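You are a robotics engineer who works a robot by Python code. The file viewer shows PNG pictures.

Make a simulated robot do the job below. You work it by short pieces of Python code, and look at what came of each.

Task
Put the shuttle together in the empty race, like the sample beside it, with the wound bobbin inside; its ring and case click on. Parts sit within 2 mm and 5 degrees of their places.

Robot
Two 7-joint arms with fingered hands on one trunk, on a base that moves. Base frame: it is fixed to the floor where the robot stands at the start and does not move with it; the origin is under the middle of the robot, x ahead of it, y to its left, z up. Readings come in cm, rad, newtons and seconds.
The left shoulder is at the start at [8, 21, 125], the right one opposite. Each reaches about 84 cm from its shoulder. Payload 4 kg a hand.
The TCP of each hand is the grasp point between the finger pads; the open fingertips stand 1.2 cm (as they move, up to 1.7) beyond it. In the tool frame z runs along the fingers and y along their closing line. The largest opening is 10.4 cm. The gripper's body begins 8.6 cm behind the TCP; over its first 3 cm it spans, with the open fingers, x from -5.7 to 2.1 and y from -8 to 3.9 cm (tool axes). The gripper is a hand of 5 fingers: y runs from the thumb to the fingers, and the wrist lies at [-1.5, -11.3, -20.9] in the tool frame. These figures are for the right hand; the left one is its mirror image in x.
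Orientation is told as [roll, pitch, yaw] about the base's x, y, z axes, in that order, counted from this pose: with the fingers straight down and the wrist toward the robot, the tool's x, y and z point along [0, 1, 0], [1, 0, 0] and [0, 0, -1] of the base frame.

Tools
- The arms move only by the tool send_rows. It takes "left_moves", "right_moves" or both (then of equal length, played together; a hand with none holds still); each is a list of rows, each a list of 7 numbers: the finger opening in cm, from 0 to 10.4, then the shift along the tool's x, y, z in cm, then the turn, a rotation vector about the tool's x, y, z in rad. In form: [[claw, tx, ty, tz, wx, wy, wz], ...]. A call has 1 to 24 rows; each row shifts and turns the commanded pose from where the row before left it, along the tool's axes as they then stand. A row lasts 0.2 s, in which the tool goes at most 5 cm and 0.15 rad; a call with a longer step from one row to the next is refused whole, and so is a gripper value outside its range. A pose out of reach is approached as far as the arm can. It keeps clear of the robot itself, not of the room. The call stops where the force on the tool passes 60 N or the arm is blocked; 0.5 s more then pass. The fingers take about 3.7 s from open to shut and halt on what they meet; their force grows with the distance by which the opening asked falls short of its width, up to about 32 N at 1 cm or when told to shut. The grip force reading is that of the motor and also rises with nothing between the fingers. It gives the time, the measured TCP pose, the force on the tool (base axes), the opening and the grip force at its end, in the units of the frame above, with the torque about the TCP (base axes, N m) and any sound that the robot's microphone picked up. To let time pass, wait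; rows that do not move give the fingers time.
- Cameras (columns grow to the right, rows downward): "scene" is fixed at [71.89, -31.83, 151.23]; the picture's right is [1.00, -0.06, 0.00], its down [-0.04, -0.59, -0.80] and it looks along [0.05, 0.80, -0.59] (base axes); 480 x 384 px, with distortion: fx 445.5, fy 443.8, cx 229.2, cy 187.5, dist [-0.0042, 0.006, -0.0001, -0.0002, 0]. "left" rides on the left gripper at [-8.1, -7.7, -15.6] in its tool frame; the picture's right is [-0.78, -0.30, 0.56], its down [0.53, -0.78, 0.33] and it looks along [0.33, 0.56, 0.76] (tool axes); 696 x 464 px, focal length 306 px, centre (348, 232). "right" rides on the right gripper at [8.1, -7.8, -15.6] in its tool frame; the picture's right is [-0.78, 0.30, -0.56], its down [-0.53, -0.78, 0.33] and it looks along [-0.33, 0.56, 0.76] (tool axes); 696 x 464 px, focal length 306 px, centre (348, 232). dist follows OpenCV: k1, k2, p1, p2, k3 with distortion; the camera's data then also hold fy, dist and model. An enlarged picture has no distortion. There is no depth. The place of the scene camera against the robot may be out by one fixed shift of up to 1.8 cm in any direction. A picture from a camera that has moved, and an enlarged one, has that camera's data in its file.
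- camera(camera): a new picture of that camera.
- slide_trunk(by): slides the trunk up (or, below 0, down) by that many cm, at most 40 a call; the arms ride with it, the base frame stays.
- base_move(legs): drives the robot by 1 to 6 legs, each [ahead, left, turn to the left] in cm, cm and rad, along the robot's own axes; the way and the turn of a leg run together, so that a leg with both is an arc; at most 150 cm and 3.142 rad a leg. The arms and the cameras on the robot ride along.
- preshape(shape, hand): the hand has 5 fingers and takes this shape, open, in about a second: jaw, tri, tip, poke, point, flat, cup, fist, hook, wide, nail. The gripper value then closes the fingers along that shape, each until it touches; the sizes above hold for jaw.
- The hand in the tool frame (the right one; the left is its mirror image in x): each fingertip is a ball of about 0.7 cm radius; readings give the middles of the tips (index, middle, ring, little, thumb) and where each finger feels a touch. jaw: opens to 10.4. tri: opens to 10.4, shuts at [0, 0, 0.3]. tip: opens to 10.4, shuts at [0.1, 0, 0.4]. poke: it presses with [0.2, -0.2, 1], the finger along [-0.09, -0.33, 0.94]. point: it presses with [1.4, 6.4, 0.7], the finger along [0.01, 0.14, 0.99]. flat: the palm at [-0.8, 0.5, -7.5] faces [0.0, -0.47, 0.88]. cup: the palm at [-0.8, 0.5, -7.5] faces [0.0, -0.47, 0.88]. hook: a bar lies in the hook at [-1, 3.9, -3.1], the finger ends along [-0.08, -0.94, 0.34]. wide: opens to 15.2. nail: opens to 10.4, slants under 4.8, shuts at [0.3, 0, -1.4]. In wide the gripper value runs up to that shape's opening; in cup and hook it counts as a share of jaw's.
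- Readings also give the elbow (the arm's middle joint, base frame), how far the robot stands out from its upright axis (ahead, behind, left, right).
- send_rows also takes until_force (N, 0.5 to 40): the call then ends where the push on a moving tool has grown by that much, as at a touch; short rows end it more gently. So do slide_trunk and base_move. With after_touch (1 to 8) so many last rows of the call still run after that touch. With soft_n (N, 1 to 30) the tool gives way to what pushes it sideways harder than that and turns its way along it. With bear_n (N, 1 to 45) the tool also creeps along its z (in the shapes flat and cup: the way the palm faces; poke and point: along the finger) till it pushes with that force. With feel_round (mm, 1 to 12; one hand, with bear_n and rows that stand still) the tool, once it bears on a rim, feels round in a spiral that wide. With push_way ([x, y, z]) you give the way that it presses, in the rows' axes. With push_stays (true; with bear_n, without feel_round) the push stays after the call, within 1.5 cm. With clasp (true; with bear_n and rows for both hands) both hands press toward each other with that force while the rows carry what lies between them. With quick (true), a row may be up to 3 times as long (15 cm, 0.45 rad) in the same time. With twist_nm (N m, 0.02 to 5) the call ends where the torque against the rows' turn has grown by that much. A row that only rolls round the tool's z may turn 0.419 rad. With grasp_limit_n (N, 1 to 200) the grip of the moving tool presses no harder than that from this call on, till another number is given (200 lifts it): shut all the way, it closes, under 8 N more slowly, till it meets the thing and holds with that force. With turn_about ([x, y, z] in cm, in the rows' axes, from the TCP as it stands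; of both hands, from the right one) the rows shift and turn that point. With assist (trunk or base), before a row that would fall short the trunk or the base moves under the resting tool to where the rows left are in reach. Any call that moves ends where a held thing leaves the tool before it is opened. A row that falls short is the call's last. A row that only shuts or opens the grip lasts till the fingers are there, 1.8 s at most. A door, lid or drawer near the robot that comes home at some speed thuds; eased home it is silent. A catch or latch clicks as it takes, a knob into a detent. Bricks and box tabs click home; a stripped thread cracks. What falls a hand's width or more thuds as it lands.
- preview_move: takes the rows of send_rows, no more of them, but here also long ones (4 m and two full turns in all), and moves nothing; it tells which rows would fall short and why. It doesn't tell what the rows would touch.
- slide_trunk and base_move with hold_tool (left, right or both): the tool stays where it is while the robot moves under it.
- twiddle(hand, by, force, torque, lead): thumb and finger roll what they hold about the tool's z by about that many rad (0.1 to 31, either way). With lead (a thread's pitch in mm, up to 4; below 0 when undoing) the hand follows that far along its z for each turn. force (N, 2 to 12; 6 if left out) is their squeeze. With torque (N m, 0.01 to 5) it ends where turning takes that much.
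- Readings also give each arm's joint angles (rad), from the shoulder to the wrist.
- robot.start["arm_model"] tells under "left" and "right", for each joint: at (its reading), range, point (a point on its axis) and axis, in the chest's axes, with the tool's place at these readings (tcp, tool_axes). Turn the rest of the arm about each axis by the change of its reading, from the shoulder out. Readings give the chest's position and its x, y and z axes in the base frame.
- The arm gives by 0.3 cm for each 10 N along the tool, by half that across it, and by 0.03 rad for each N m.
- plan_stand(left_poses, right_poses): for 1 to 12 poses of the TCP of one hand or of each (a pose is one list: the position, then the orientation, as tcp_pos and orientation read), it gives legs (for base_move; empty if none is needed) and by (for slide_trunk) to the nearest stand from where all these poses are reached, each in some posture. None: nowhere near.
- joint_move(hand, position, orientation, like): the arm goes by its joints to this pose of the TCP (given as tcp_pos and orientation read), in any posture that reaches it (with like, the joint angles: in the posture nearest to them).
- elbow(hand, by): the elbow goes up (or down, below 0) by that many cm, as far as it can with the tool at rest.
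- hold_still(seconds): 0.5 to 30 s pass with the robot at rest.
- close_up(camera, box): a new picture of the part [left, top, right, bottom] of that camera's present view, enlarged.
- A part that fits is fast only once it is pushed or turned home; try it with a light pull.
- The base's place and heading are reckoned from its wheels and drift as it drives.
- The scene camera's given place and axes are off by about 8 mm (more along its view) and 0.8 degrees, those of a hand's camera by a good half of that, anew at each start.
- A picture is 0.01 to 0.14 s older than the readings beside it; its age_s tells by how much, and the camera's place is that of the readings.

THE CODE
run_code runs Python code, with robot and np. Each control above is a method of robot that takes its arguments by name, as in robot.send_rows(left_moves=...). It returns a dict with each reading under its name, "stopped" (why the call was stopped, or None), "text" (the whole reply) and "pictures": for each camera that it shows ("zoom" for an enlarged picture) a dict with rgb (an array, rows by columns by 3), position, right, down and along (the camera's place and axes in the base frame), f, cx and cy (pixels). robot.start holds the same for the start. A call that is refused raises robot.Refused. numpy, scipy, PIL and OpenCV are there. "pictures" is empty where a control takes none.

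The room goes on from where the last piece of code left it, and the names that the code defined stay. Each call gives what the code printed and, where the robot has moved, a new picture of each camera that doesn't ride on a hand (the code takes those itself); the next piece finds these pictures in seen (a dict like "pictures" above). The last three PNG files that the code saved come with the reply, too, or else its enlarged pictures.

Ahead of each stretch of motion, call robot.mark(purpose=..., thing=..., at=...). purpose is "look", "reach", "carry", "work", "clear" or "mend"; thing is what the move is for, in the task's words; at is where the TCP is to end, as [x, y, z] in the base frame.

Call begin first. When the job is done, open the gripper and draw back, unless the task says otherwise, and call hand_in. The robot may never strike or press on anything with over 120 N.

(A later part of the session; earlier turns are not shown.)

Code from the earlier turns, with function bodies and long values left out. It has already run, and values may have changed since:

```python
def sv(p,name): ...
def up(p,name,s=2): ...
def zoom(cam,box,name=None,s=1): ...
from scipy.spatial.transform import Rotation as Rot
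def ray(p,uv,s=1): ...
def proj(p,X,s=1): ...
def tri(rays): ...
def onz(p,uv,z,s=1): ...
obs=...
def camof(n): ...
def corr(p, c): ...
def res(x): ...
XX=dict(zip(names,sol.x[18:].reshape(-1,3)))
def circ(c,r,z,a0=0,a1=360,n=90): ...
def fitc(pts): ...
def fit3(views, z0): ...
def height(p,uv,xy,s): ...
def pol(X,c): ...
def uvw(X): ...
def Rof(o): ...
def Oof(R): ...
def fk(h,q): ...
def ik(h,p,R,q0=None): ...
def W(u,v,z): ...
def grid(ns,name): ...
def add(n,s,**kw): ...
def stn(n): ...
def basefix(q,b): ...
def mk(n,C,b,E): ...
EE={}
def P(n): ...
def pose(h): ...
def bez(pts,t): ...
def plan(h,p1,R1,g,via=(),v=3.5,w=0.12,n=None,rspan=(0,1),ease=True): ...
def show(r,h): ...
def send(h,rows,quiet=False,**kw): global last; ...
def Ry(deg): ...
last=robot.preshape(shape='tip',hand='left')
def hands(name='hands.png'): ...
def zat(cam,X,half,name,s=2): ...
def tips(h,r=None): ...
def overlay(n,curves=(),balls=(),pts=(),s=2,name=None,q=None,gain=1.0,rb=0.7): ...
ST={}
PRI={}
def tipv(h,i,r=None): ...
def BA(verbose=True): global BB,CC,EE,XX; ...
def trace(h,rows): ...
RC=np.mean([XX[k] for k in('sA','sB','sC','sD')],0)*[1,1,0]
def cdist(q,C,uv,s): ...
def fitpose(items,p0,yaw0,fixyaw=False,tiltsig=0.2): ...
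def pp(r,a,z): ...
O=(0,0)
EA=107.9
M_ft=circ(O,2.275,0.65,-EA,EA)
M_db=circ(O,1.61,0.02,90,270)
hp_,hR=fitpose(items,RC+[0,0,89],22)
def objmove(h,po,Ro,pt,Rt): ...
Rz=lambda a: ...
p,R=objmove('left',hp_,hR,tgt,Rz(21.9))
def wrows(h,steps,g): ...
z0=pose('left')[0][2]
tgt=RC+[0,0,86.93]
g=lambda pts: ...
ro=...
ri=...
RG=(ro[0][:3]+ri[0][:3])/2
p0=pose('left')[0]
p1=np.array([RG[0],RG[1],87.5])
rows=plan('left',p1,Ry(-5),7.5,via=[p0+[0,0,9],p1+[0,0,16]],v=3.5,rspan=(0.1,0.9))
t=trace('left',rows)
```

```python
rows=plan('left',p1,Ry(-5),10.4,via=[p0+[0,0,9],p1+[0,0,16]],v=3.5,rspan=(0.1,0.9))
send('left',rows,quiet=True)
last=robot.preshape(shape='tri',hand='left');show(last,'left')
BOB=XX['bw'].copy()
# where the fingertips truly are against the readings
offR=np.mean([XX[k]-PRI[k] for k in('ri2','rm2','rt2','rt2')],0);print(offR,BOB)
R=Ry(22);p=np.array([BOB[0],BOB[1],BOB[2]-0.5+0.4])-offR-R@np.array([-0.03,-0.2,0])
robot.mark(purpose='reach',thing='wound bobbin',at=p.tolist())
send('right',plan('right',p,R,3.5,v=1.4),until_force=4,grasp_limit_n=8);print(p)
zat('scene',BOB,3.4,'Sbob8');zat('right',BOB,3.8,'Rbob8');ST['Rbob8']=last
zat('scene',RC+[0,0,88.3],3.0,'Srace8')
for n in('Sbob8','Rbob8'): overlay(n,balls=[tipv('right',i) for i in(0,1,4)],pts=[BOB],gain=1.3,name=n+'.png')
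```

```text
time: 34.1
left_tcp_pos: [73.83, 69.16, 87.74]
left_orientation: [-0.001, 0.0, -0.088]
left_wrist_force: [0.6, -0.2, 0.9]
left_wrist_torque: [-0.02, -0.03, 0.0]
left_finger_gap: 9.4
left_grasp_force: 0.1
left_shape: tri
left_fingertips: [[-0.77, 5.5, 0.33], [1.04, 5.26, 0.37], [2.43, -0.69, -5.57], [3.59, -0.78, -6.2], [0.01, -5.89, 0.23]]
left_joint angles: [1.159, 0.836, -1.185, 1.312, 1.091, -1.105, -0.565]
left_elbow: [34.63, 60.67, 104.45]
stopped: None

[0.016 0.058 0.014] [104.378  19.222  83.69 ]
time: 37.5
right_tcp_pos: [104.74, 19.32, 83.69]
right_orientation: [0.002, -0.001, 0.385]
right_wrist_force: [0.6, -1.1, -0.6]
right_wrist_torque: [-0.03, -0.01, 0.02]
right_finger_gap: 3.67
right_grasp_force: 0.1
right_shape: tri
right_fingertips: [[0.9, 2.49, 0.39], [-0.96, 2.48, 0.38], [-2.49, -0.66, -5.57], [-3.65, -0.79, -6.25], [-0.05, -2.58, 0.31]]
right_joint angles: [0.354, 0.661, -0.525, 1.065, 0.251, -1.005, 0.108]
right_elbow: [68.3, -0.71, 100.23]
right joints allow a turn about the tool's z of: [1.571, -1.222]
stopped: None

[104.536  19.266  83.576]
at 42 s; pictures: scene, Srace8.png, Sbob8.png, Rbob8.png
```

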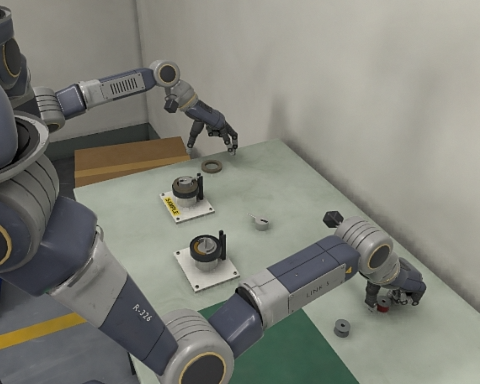

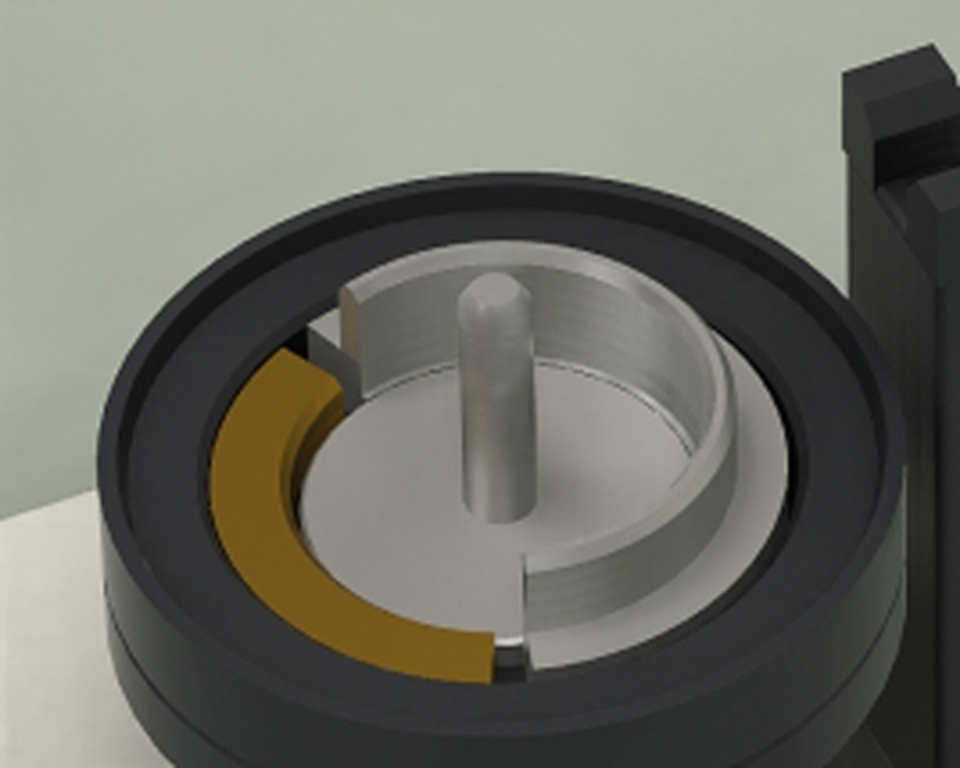

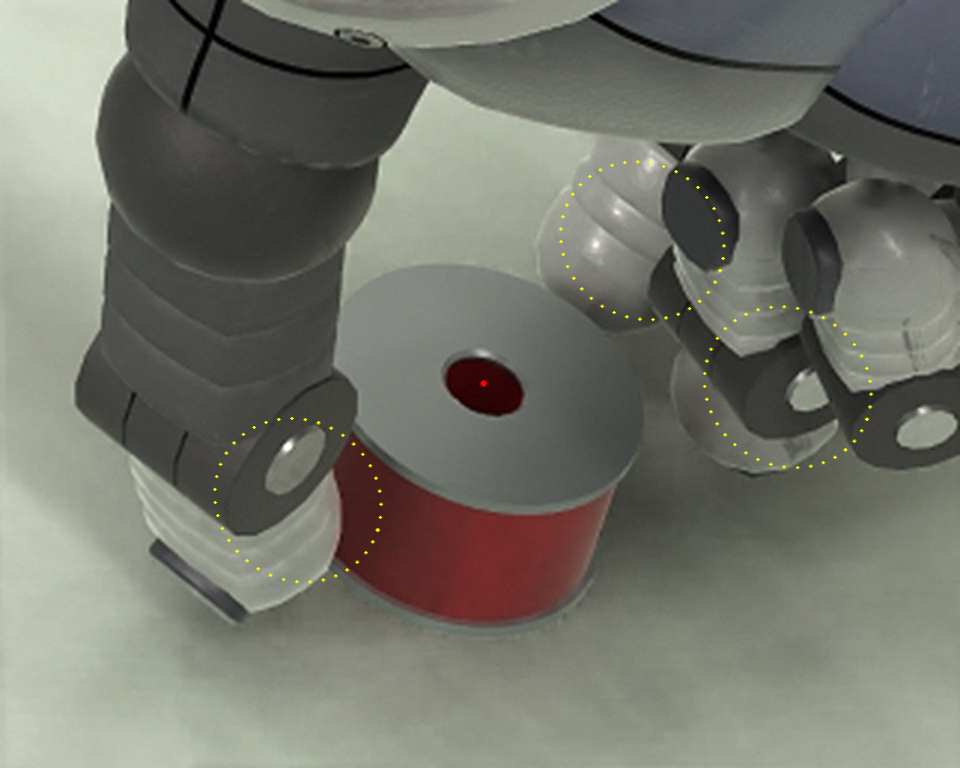

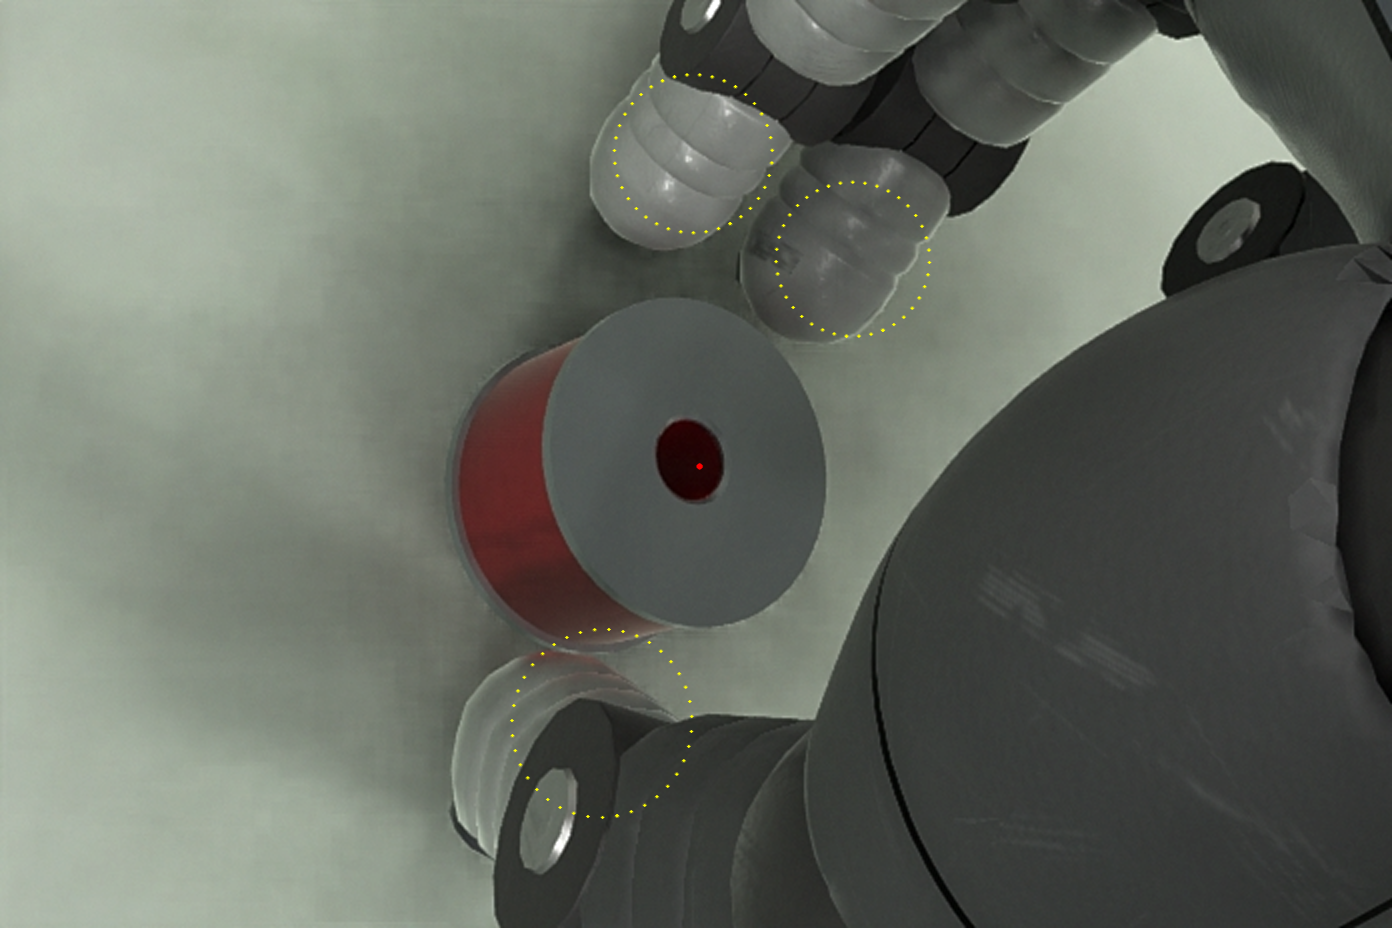

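```python
add('Sbob8',2,ri8=(618,251),rm8=(752,392),rt8=(256,527))
add('Rbob8',2,ri8=(668,171),rm8=(817,267),rt8=(545,746),bw=(692,460))
PRI.update(ri8=tipv('right',0),rm8=tipv('right',1),rt8=tipv('right',4))
add('Lwide6',2,sC=(797,162),sB=(1075,482),sA=(625,819),tB=(206,899),sp3=(770,53))
add('Lrace6',2,d2o=(970,404),d2i=(906,420),d1o=(591,721))
BA(False);R=pose('right')[1]
for k in('ri8','rm8','rt8'): print(k,R.T@(XX[k]-XX['bw']),R.T@(PRI[k]-XX['bw']))
print(XX['bw'],EE[stn('Rbob8')])
```

```text
cost 51.272654304396525 {'left': array([-0.021, -0.188, -0.567, -0.005, -0.   , -0.003]), 'right': array([ 0.325, -0.055, -0.19 , -0.001,  0.004, -0.002]), 'scene': array([-1.169,  1.506, -1.221,  0.002,  0.016, -0.001])} [-0.143 -0.178 -0.014]
ri8 [0.904 2.536 0.511] [0.899 2.661 0.493]
rm8 [-0.84   2.544  0.539] [-0.961  2.651  0.483]
rt8 [ 0.029 -2.4    0.676] [-0.051 -2.229  0.413]
[104.489  19.219  83.762] [ 0.041  0.01  -0.004 -0.     0.    -0.   ]
at 42 s; pictures: none, as the robot has not moved
```

```python
BOB=XX['bw'].copy()
send('right',[[3.1,-0.02,-0.12,0,0,0,0],[2.7,-0.01,-0.07,0,0,0,0],[0,0,0,0,0,0,0],[0,0,0,0,0,0,0]],grasp_limit_n=8)
zat('scene',BOB,3.4,'Sbob9');zat('right',BOB,3.8,'Rbob9');ST['Rbob9']=last
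```

```text
time: 45.9
right_tcp_pos: [104.57, 19.2, 83.67]
right_orientation: [0.002, -0.001, 0.385]
right_wrist_force: [-0.6, -1.4, -0.3]
right_mean force: [-0.28, -0.09, -0.03]
right_wrist_torque: [-0.02, -0.02, 0.02]
right_finger_gap: 1.86
right_grasp_force: 7.0
right_shape: tri
right_fingertips: [[0.88, 1.62, 0.33], [-0.9, 1.56, 0.41], [-2.5, -0.75, -6.09], [-3.58, -0.78, -6.7], [0.0, -1.66, 0.27]]
right_touch: [[0.61, 1.28, 0.39], [-0.72, 1.13, 0.5], -, -, [0.17, -1.18, 0.27]]
right_joint angles: [0.358, 0.658, -0.525, 1.072, 0.25, -1.009, 0.106]
right_elbow: [68.24, -0.71, 100.22]
right joints allow a turn about the tool's z of: [1.571, -1.222]
stopped: None
at 49 s; pictures: scene, Sbob9.png, Rbob9.png
```

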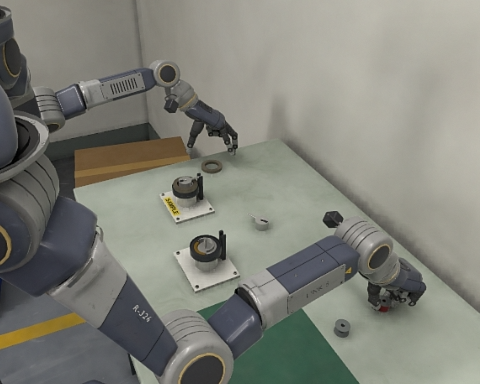

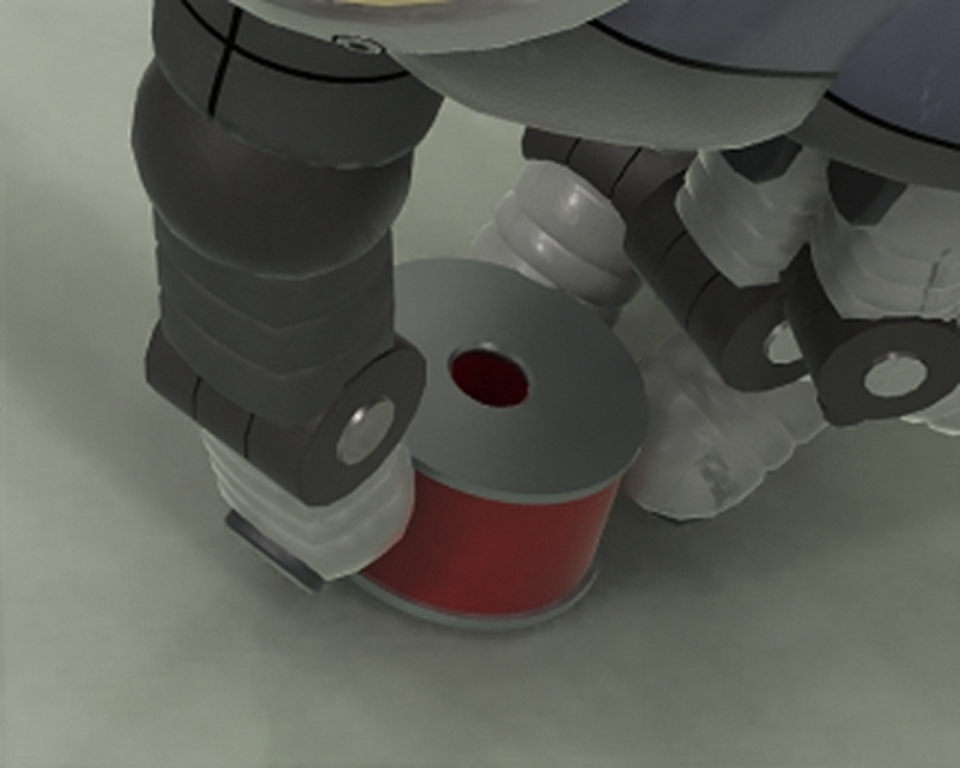

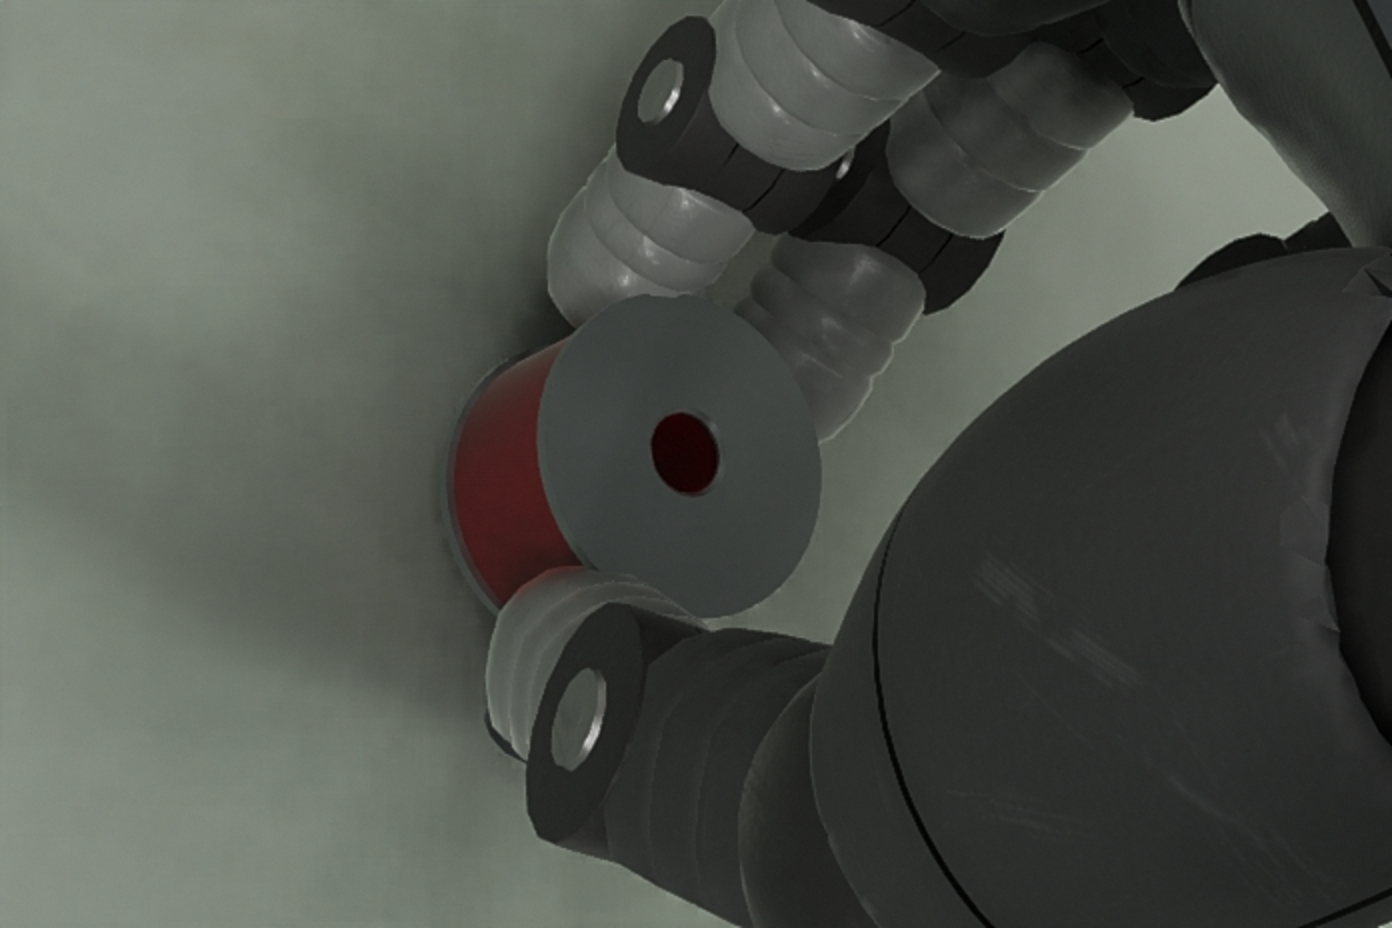

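```python
RC=np.mean([XX[k] for k in('sA','sB','sC','sD')],0)*[1,1,0];ZT=XX['sp3'][2];print(RC,ZT,XX['spin'])
p0=pose('right')[0];R1=Ry(65);p1=RC+[0,0,92.0]+R1@np.array([0,0.1,0])
rows=plan('right',p1,R1,0,via=[p0+[0,0,14],p1+[0,0,7],p1+[0,0,4]],v=3.3,rspan=(0.08,0.9))
t=trace('right',rows);print(np.c_[np.linalg.norm((t-W(3.75,0,0))[:,:2],axis=1),t[:,2]-1.7][-8:].T)
pv=robot.preview_move(right_moves=rows)['text'];print(pv)
if pv.startswith('every row'):
    robot.mark(purpose='carry',thing='wound bobbin',at=(RC+[0,0,89.5]).tolist())
    send('right',rows);print(p1)
    zat('scene',RC+[0,0,89.8],3.4,'Srace10');zat('right',RC+[0,0,89],4.2,'Rrace10');ST['Rrace10']=last
    zat('right',RC+[0,0,84],9,'Rwide10');
```

```text
[71.222 32.165  0.   ] 81.9623883716869 [67.074 53.131 89.55 ]
[[10.446  7.5    4.871  2.935  2.549  3.293  3.651  3.678]
 [94.713 94.865 94.798 94.48  93.828 92.691 91.298 90.3  ]]
every row is in reach
right fingertips at the last pose, as now bent (base frame): [[71.0, 34.2, 91.5], [72.7, 33.5, 91.5], [73.3, 31.0, 98.5], [74.3, 30.4, 98.9], [70.4, 30.8, 91.6]]
time: 54.9
right_tcp_pos: [71.1, 32.49, 91.88]
right_orientation: [-0.001, 0.006, 1.134]
right_wrist_force: [0.8, 0.1, -0.5]
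right_wrist_torque: [-0.02, -0.01, -0.03]
right_finger_gap: 1.76
right_grasp_force: 7.9
right_shape: tri
right_fingertips: [[0.88, 1.62, 0.33], [-0.9, 1.56, 0.41], [-2.48, -0.5, -6.58], [-3.71, -0.49, -6.97], [0.0, -1.66, 0.27]]
right_touch: [[0.65, 1.21, 0.38], [-0.68, 1.13, 0.37], -, -, [0.17, -1.2, 0.26]]
right_joint angles: [0.201, 0.236, -0.84, 1.979, 0.218, -1.485, -0.019]
right_elbow: [57.15, -0.49, 95.31]
right joints allow a turn about the tool's z of: [1.222, -3.491]
stopped: None

[71.264 32.255 92.   ]
at 59 s; pictures: scene, Srace10.png, Rrace10.png, Rwide10.png
```

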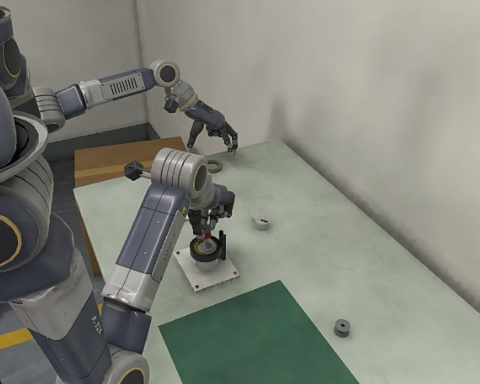

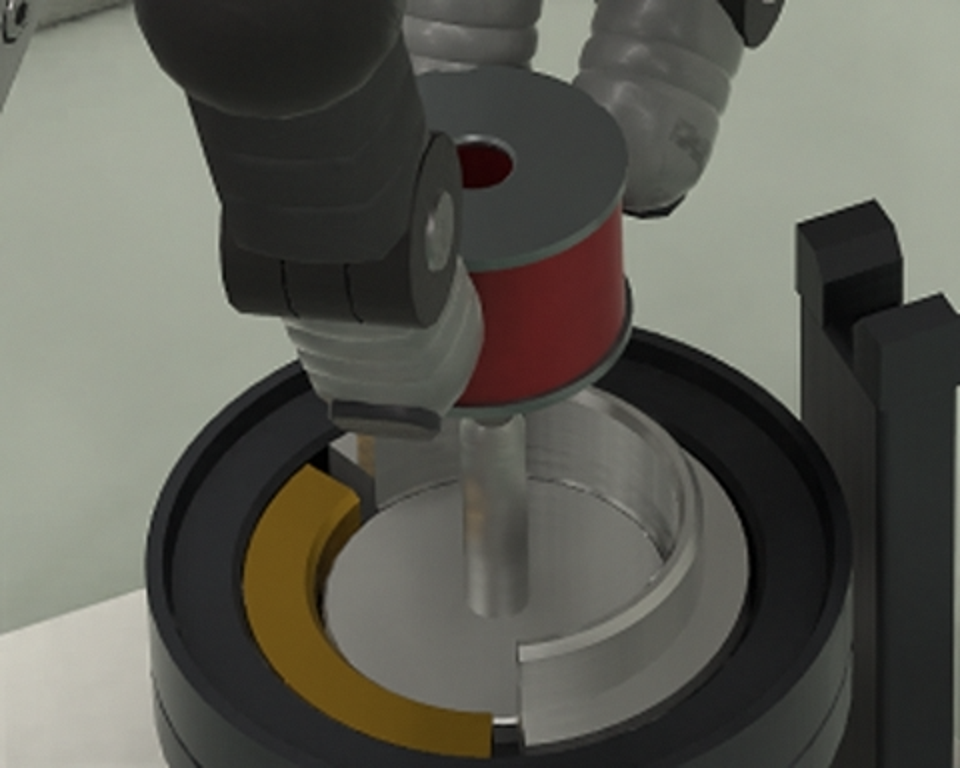

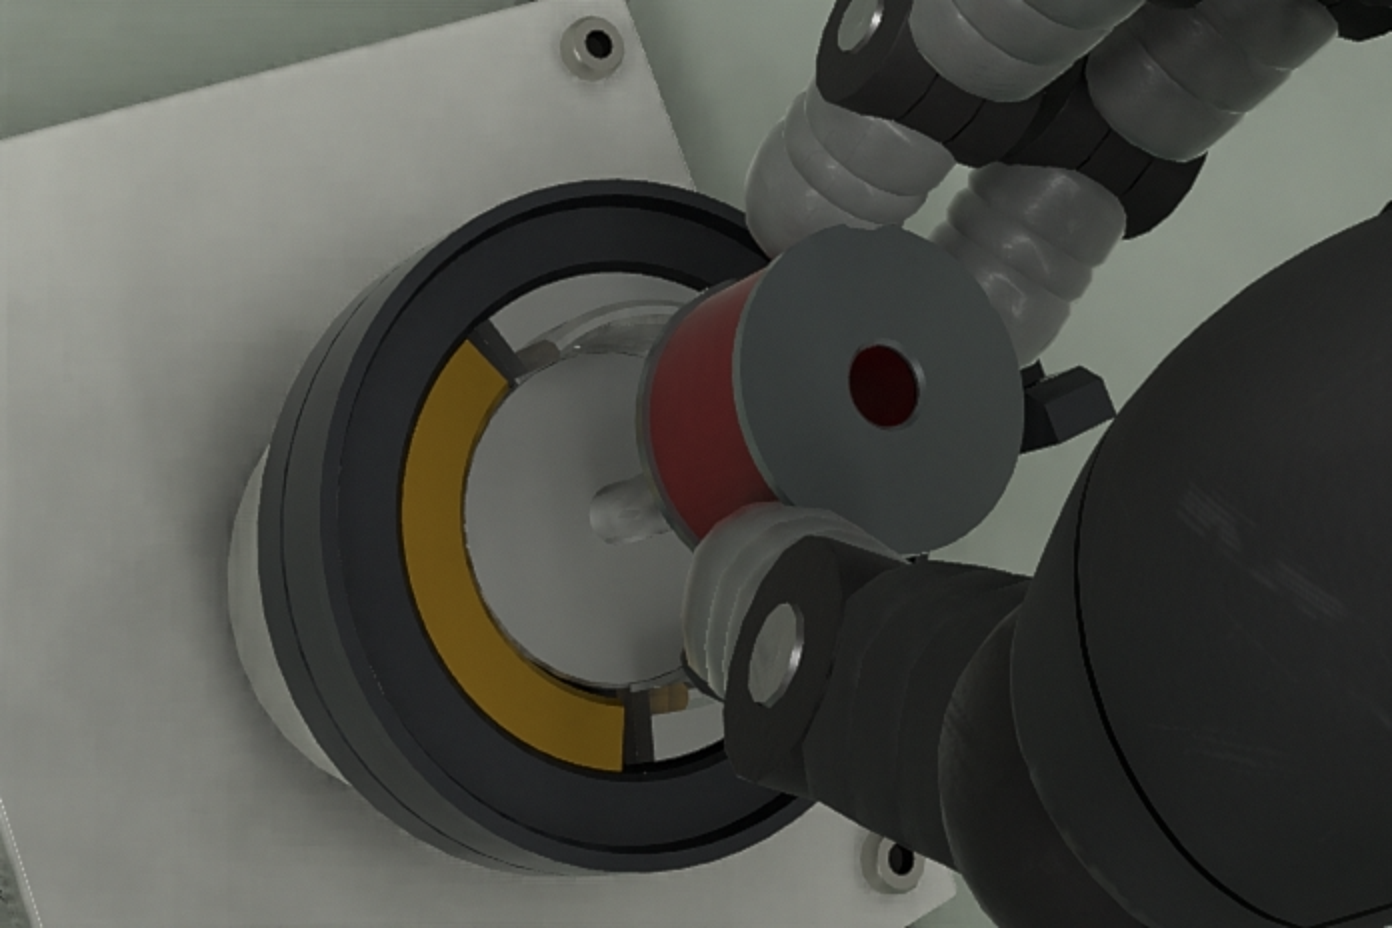

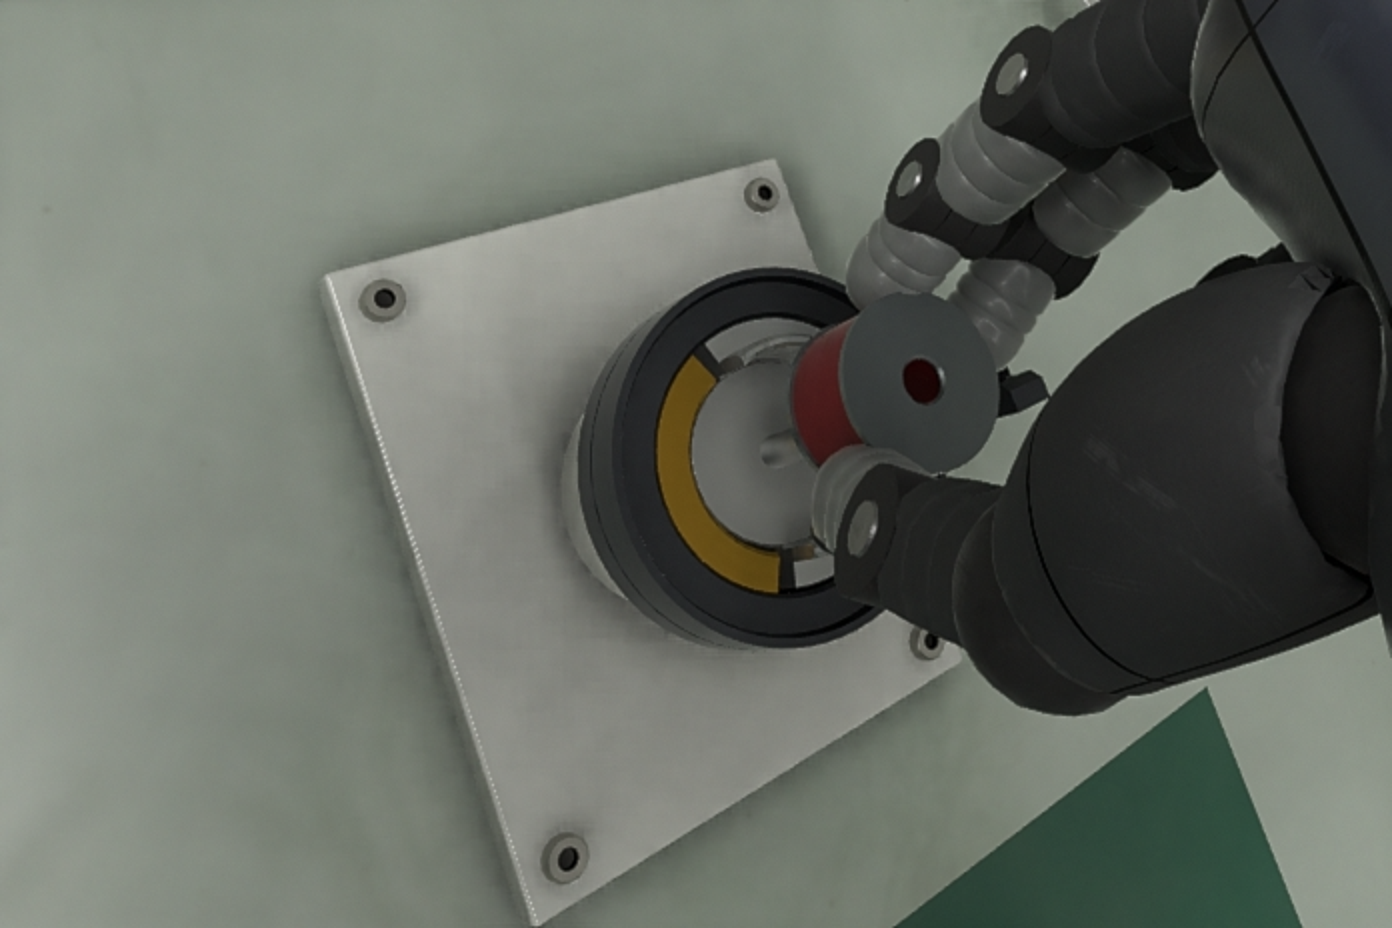

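```python
add('Rwide10',2,sA=(385,298),sB=(568,859))
add('Rrace10',2,d1o=(468,339),d1i=(510,385),d2i=(624,707),d2o=(621,771),sD=(599,44),sC=(901,860))
obs['d1i']=[o for o in obs['d1i'] if o[0]!='race2']
add('Srace8',2,d1o=(283,347),d1i=(341,383),d2i=(494,633),d2o=(492,684))
BA(False);print(EE[stn('Rrace10')])
RC=np.mean([XX[k] for k in('sA','sB','sC','sD')],0)*[1,1,0];ZT=XX['sp3'][2];print(RC,ZT,XX['spin'],XX['bw'])
bt=fit3([(P('Rbob8'),2,[(826,480),(670,297),(547,440),(705,626),(780,350)]),(P('Sbob8'),2,[(644,420),(440,264),(540,507),(580,310)])],83.7)
bb=fit3([(P('Rbob8'),2,[(446,480),(480,590),(600,650),(490,378)]),(P('Sbob8'),2,[(485,633),(400,614),(570,608)])],82)
print(bt,bb)
items=[('Srace8',[0,0,2.535],(494,290)),('Srace8',pp(2.285,-EA,0.65),(533,669)),('Srace8',pp(2.285,EA,0.65),(308,323)),('Srace8',pp(1.885,-EA,0.65),(527,630)),('Srace8',M_ft,[(788,460),(740,570),(640,645)]),
('Rrace10',pp(2.285,-EA,0.65),(654,763)),('Rrace10',pp(2.285,EA,0.65),(490,320)),('Rrace10',pp(1.885,-EA,0.65),(651,714)),('Rrace10',M_ft,[(610,271),(540,287),(680,284),(710,746)])]
hk_p,hk_R=fitpose(items,RC+[0,0,87],22,tiltsig=0.02);print(hk_p-RC)
BH=XX['bw'][2]-ZT
M_bt=circ(O,bt[0][3],BH);M_bb=circ(O,bb[0][3],bb[0][2]-ZT)
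items=[('Rrace10',[0,0,BH],(886,385)),('Rrace10',M_bt,[(1023,405),(990,305),(940,247),(985,522),(740,370),(760,455),(790,248)]),('Rrace10',M_bb,[(637,410),(655,490),(680,535),(660,338),(710,290)]),
('Srace10',[0,0,BH],(474,161)),('Srace10',M_bt,[(628,162),(490,67),(580,93),(560,243),(480,264)]),('Srace10',M_bb,[(633,318),(600,376),(540,408),(470,418)])]
b_p,b_R=fitpose(items,RC+[0,0,90.2],0,fixyaw=True);print(b_p-hk_p,b_R[:,2])
```

```text
cost 55.17853242154442 {'left': array([-0.028, -0.209, -0.54 , -0.006,  0.   , -0.004]), 'right': array([ 0.307, -0.118, -0.21 , -0.   ,  0.005, -0.003]), 'scene': array([-1.077,  1.538, -1.176,  0.002,  0.015, -0.001])} [-0.117 -0.202 -0.014]
[-0.021 -0.13  -0.067  0.001  0.001  0.   ]
[71.263 32.16   0.   ] 81.95388788997563 [67.103 53.123 89.535] [104.519  19.233  83.765]
(array([104.551,  19.244,  83.749,   1.358]), np.float64(0.008)) (array([104.553,  19.243,  81.973,   1.332]), np.float64(0.006))
pos [71.232 32.191 86.991] +- [0.013 0.012 0.019] tilt/yaw deg [ 0.159 -0.108 22.808] +- [0.441 0.539 0.306]
[[-0.01, 0.0], [-0.0, 0.0], [-0.01, 0.0], [-0.0, 0.02], [-0.02, 0.01, -0.03], [0.02, -0.03], [0.01, -0.02], [0.01, 0.01], [-0.02, -0.01, -0.0, -0.03]]
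[-0.03   0.032 86.991]
pos [71.167 32.455 90.407] +- [0.015 0.015 0.014] tilt/yaw deg [-2.078 -0.724  0.01 ] +- [0.485 0.478 0.572]
[[0.01, -0.0], [0.01, 0.03, -0.0, -0.01, 0.01, 0.0, 0.0], [-0.01, 0.02, 0.0, 0.01, -0.01], [0.0, 0.03], [0.0, -0.0, 0.02, 0.01, -0.01], [-0.02, -0.0, 0.0, -0.0]]
[-0.066  0.264  3.416] [-0.013  0.036  0.999]
at 59 s; pictures: none, as the robot has not moved
```

```python
tgt=np.array([hk_p[0],hk_p[1],89.75])
p,R=objmove('right',b_p,b_R,tgt,np.eye(3))
rows=plan('right',p,R,0,n=3)+[[0.,*map(float,R.T@np.array([0,0,-dz])),0,0,0] for dz in(0.15,0.2,0.2,0.25,0.3,0.3,0.3,0.2)]
z0=pose('right')[0][2]
send('right',rows,until_force=3);print(p,z0-pose('right')[0][2])
zat('scene',RC+[0,0,88.8],3.2,'Srace11');zat('right',RC+[0,0,88.5],4.0,'Rrace11');
```

```text
time: 64.1
right_tcp_pos: [71.36, 32.16, 89.63]
right_orientation: [0.023, -0.024, 1.133]
right_wrist_force: [0.0, 0.4, 0.3]
right_wrist_torque: [0.0, 0.0, 0.0]
right_finger_gap: 1.76
right_grasp_force: 8.0
right_shape: tri
right_fingertips: [[0.88, 1.62, 0.33], [-0.9, 1.56, 0.41], [-2.48, -0.5, -6.58], [-3.71, -0.49, -6.97], [0.03, -1.77, 0.31]]
right_touch: [[0.55, 1.27, 0.39], [-0.7, 1.09, 0.32], -, -, [0.05, -1.27, 0.28]]
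right_joint angles: [0.257, 0.122, -0.82, 1.951, 0.216, -1.37, -0.127]
right_elbow: [53.84, -1.37, 95.1]
right joints allow a turn about the tool's z of: [1.396, -3.491]
stopped in row 11 (right hand): the force on the tool changed by as much as was asked; the commanded pose now lies on the row's line, as far along as the tool got
stopped: stopped in row 11 (right hand): the force on the tool changed by as much as was asked; the commanded pose now lies on the row's line, as far along as the tool got

[71.184 32.172 91.224] 2.25
at 67 s; pictures: scene, Srace11.png, Rrace11.png
```

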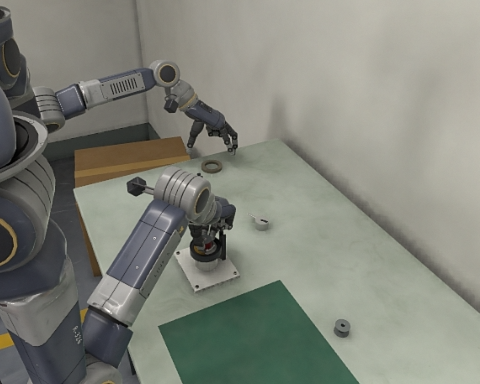

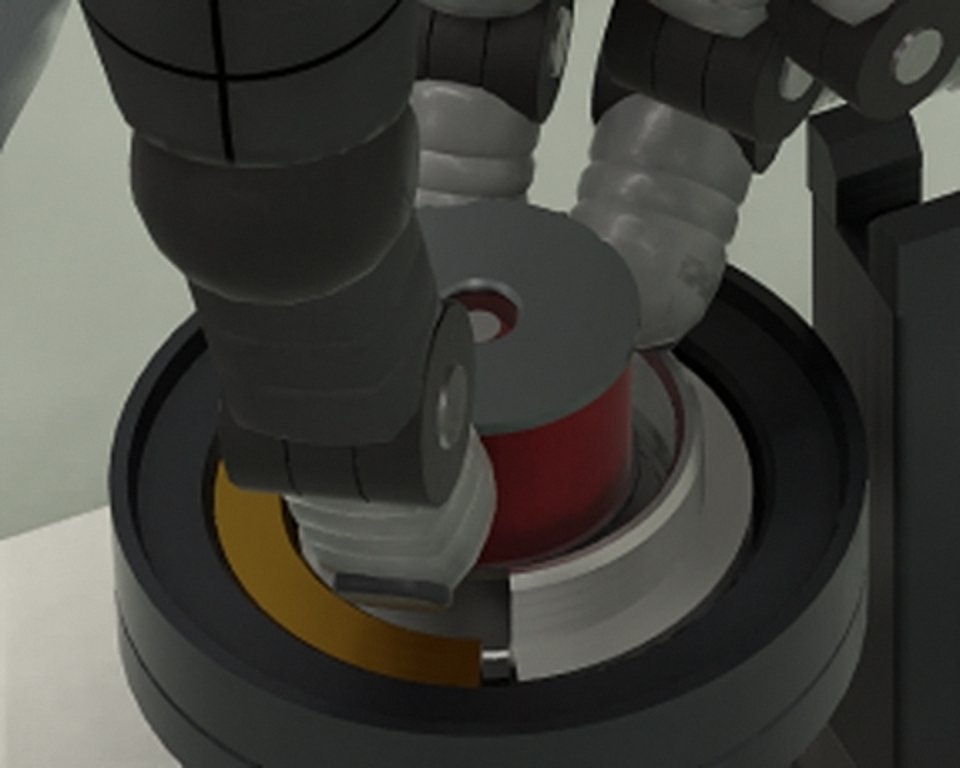

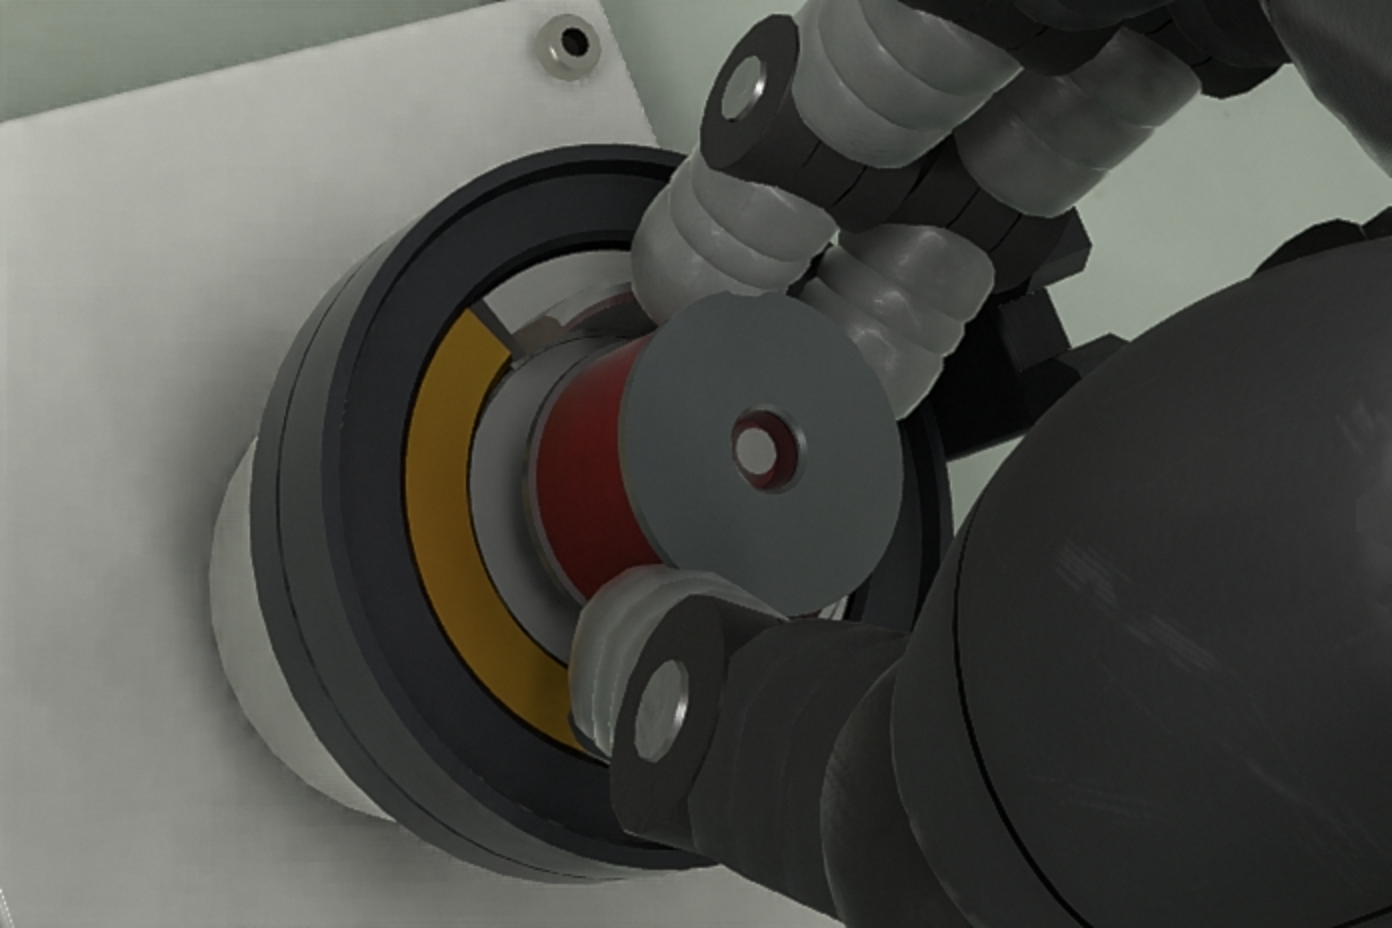

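```python
p1=W(21,-22,103);R1=Ry(90)
cp=p1+R1@np.array([8.1,-7.8,-15.6]);q=dict(position=cp,right=R1@np.array([-.78,.3,-.56]),down=R1@np.array([-.53,-.78,.33]),along=R1@np.array([-.33,.56,.76]),f=306,cx=348,cy=232)
print(proj(q,RC+[0,0,89]),cp-RC)
robot.mark(purpose='clear',thing='wound bobbin',at=p1.tolist())
send('right',wrows('right',[[0,0,0.1],[0,0,0],[0,0,0.4],[0,0,1.0],[0,0,1.4]],3.2),quiet=True)
p0=pose('right')[0]
rows=plan('right',p1,R1,3.2,via=[p0+[0,0,8]],v=3.5,rspan=(0.1,1))
pv=robot.preview_move(right_moves=rows)['text'];print(pv)
if pv.startswith('every row'): send('right',rows)
zat('scene',RC+[0,0,88.5],3.2,'Srace12');zat('right',RC+[0,0,88.0],4.0,'Rrace12');
zat('left',RG+[0,0,2],7,'Lring12');ST['Lring12']=last
```

```text
[61.467 47.86 ] [ 19.575 -20.413 118.6  ]
every row is in reach
right fingertips at the last pose, as now bent (base frame): [[98.3, 21.8, 102.5], [100.1, 21.8, 102.5], [101.7, 18.8, 108.5], [102.8, 18.7, 109.1], [99.2, 17.1, 102.6]]
time: 72.8
right_tcp_pos: [99.29, 19.5, 102.89]
right_orientation: [0.0, 0.001, 1.569]
right_wrist_force: [-0.2, 0.3, 0.1]
right_wrist_torque: [-0.02, 0.01, 0.0]
right_finger_gap: 3.07
right_grasp_force: 0.0
right_shape: tri
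right_fingertips: [[0.87, 2.29, 0.43], [-0.94, 2.26, 0.45], [-2.5, -0.63, -5.48], [-3.63, -0.8, -6.22], [-0.03, -2.37, 0.28]]
right_joint angles: [0.428, 1.07, -0.442, 1.047, 1.035, -1.726, -1.005]
right_elbow: [76.76, -2.53, 109.29]
right joints allow a turn about the tool's z of: [2.269, -0.873]
stopped: None
at 77 s; pictures: scene, Srace12.png, Rrace12.png, Lring12.png
```

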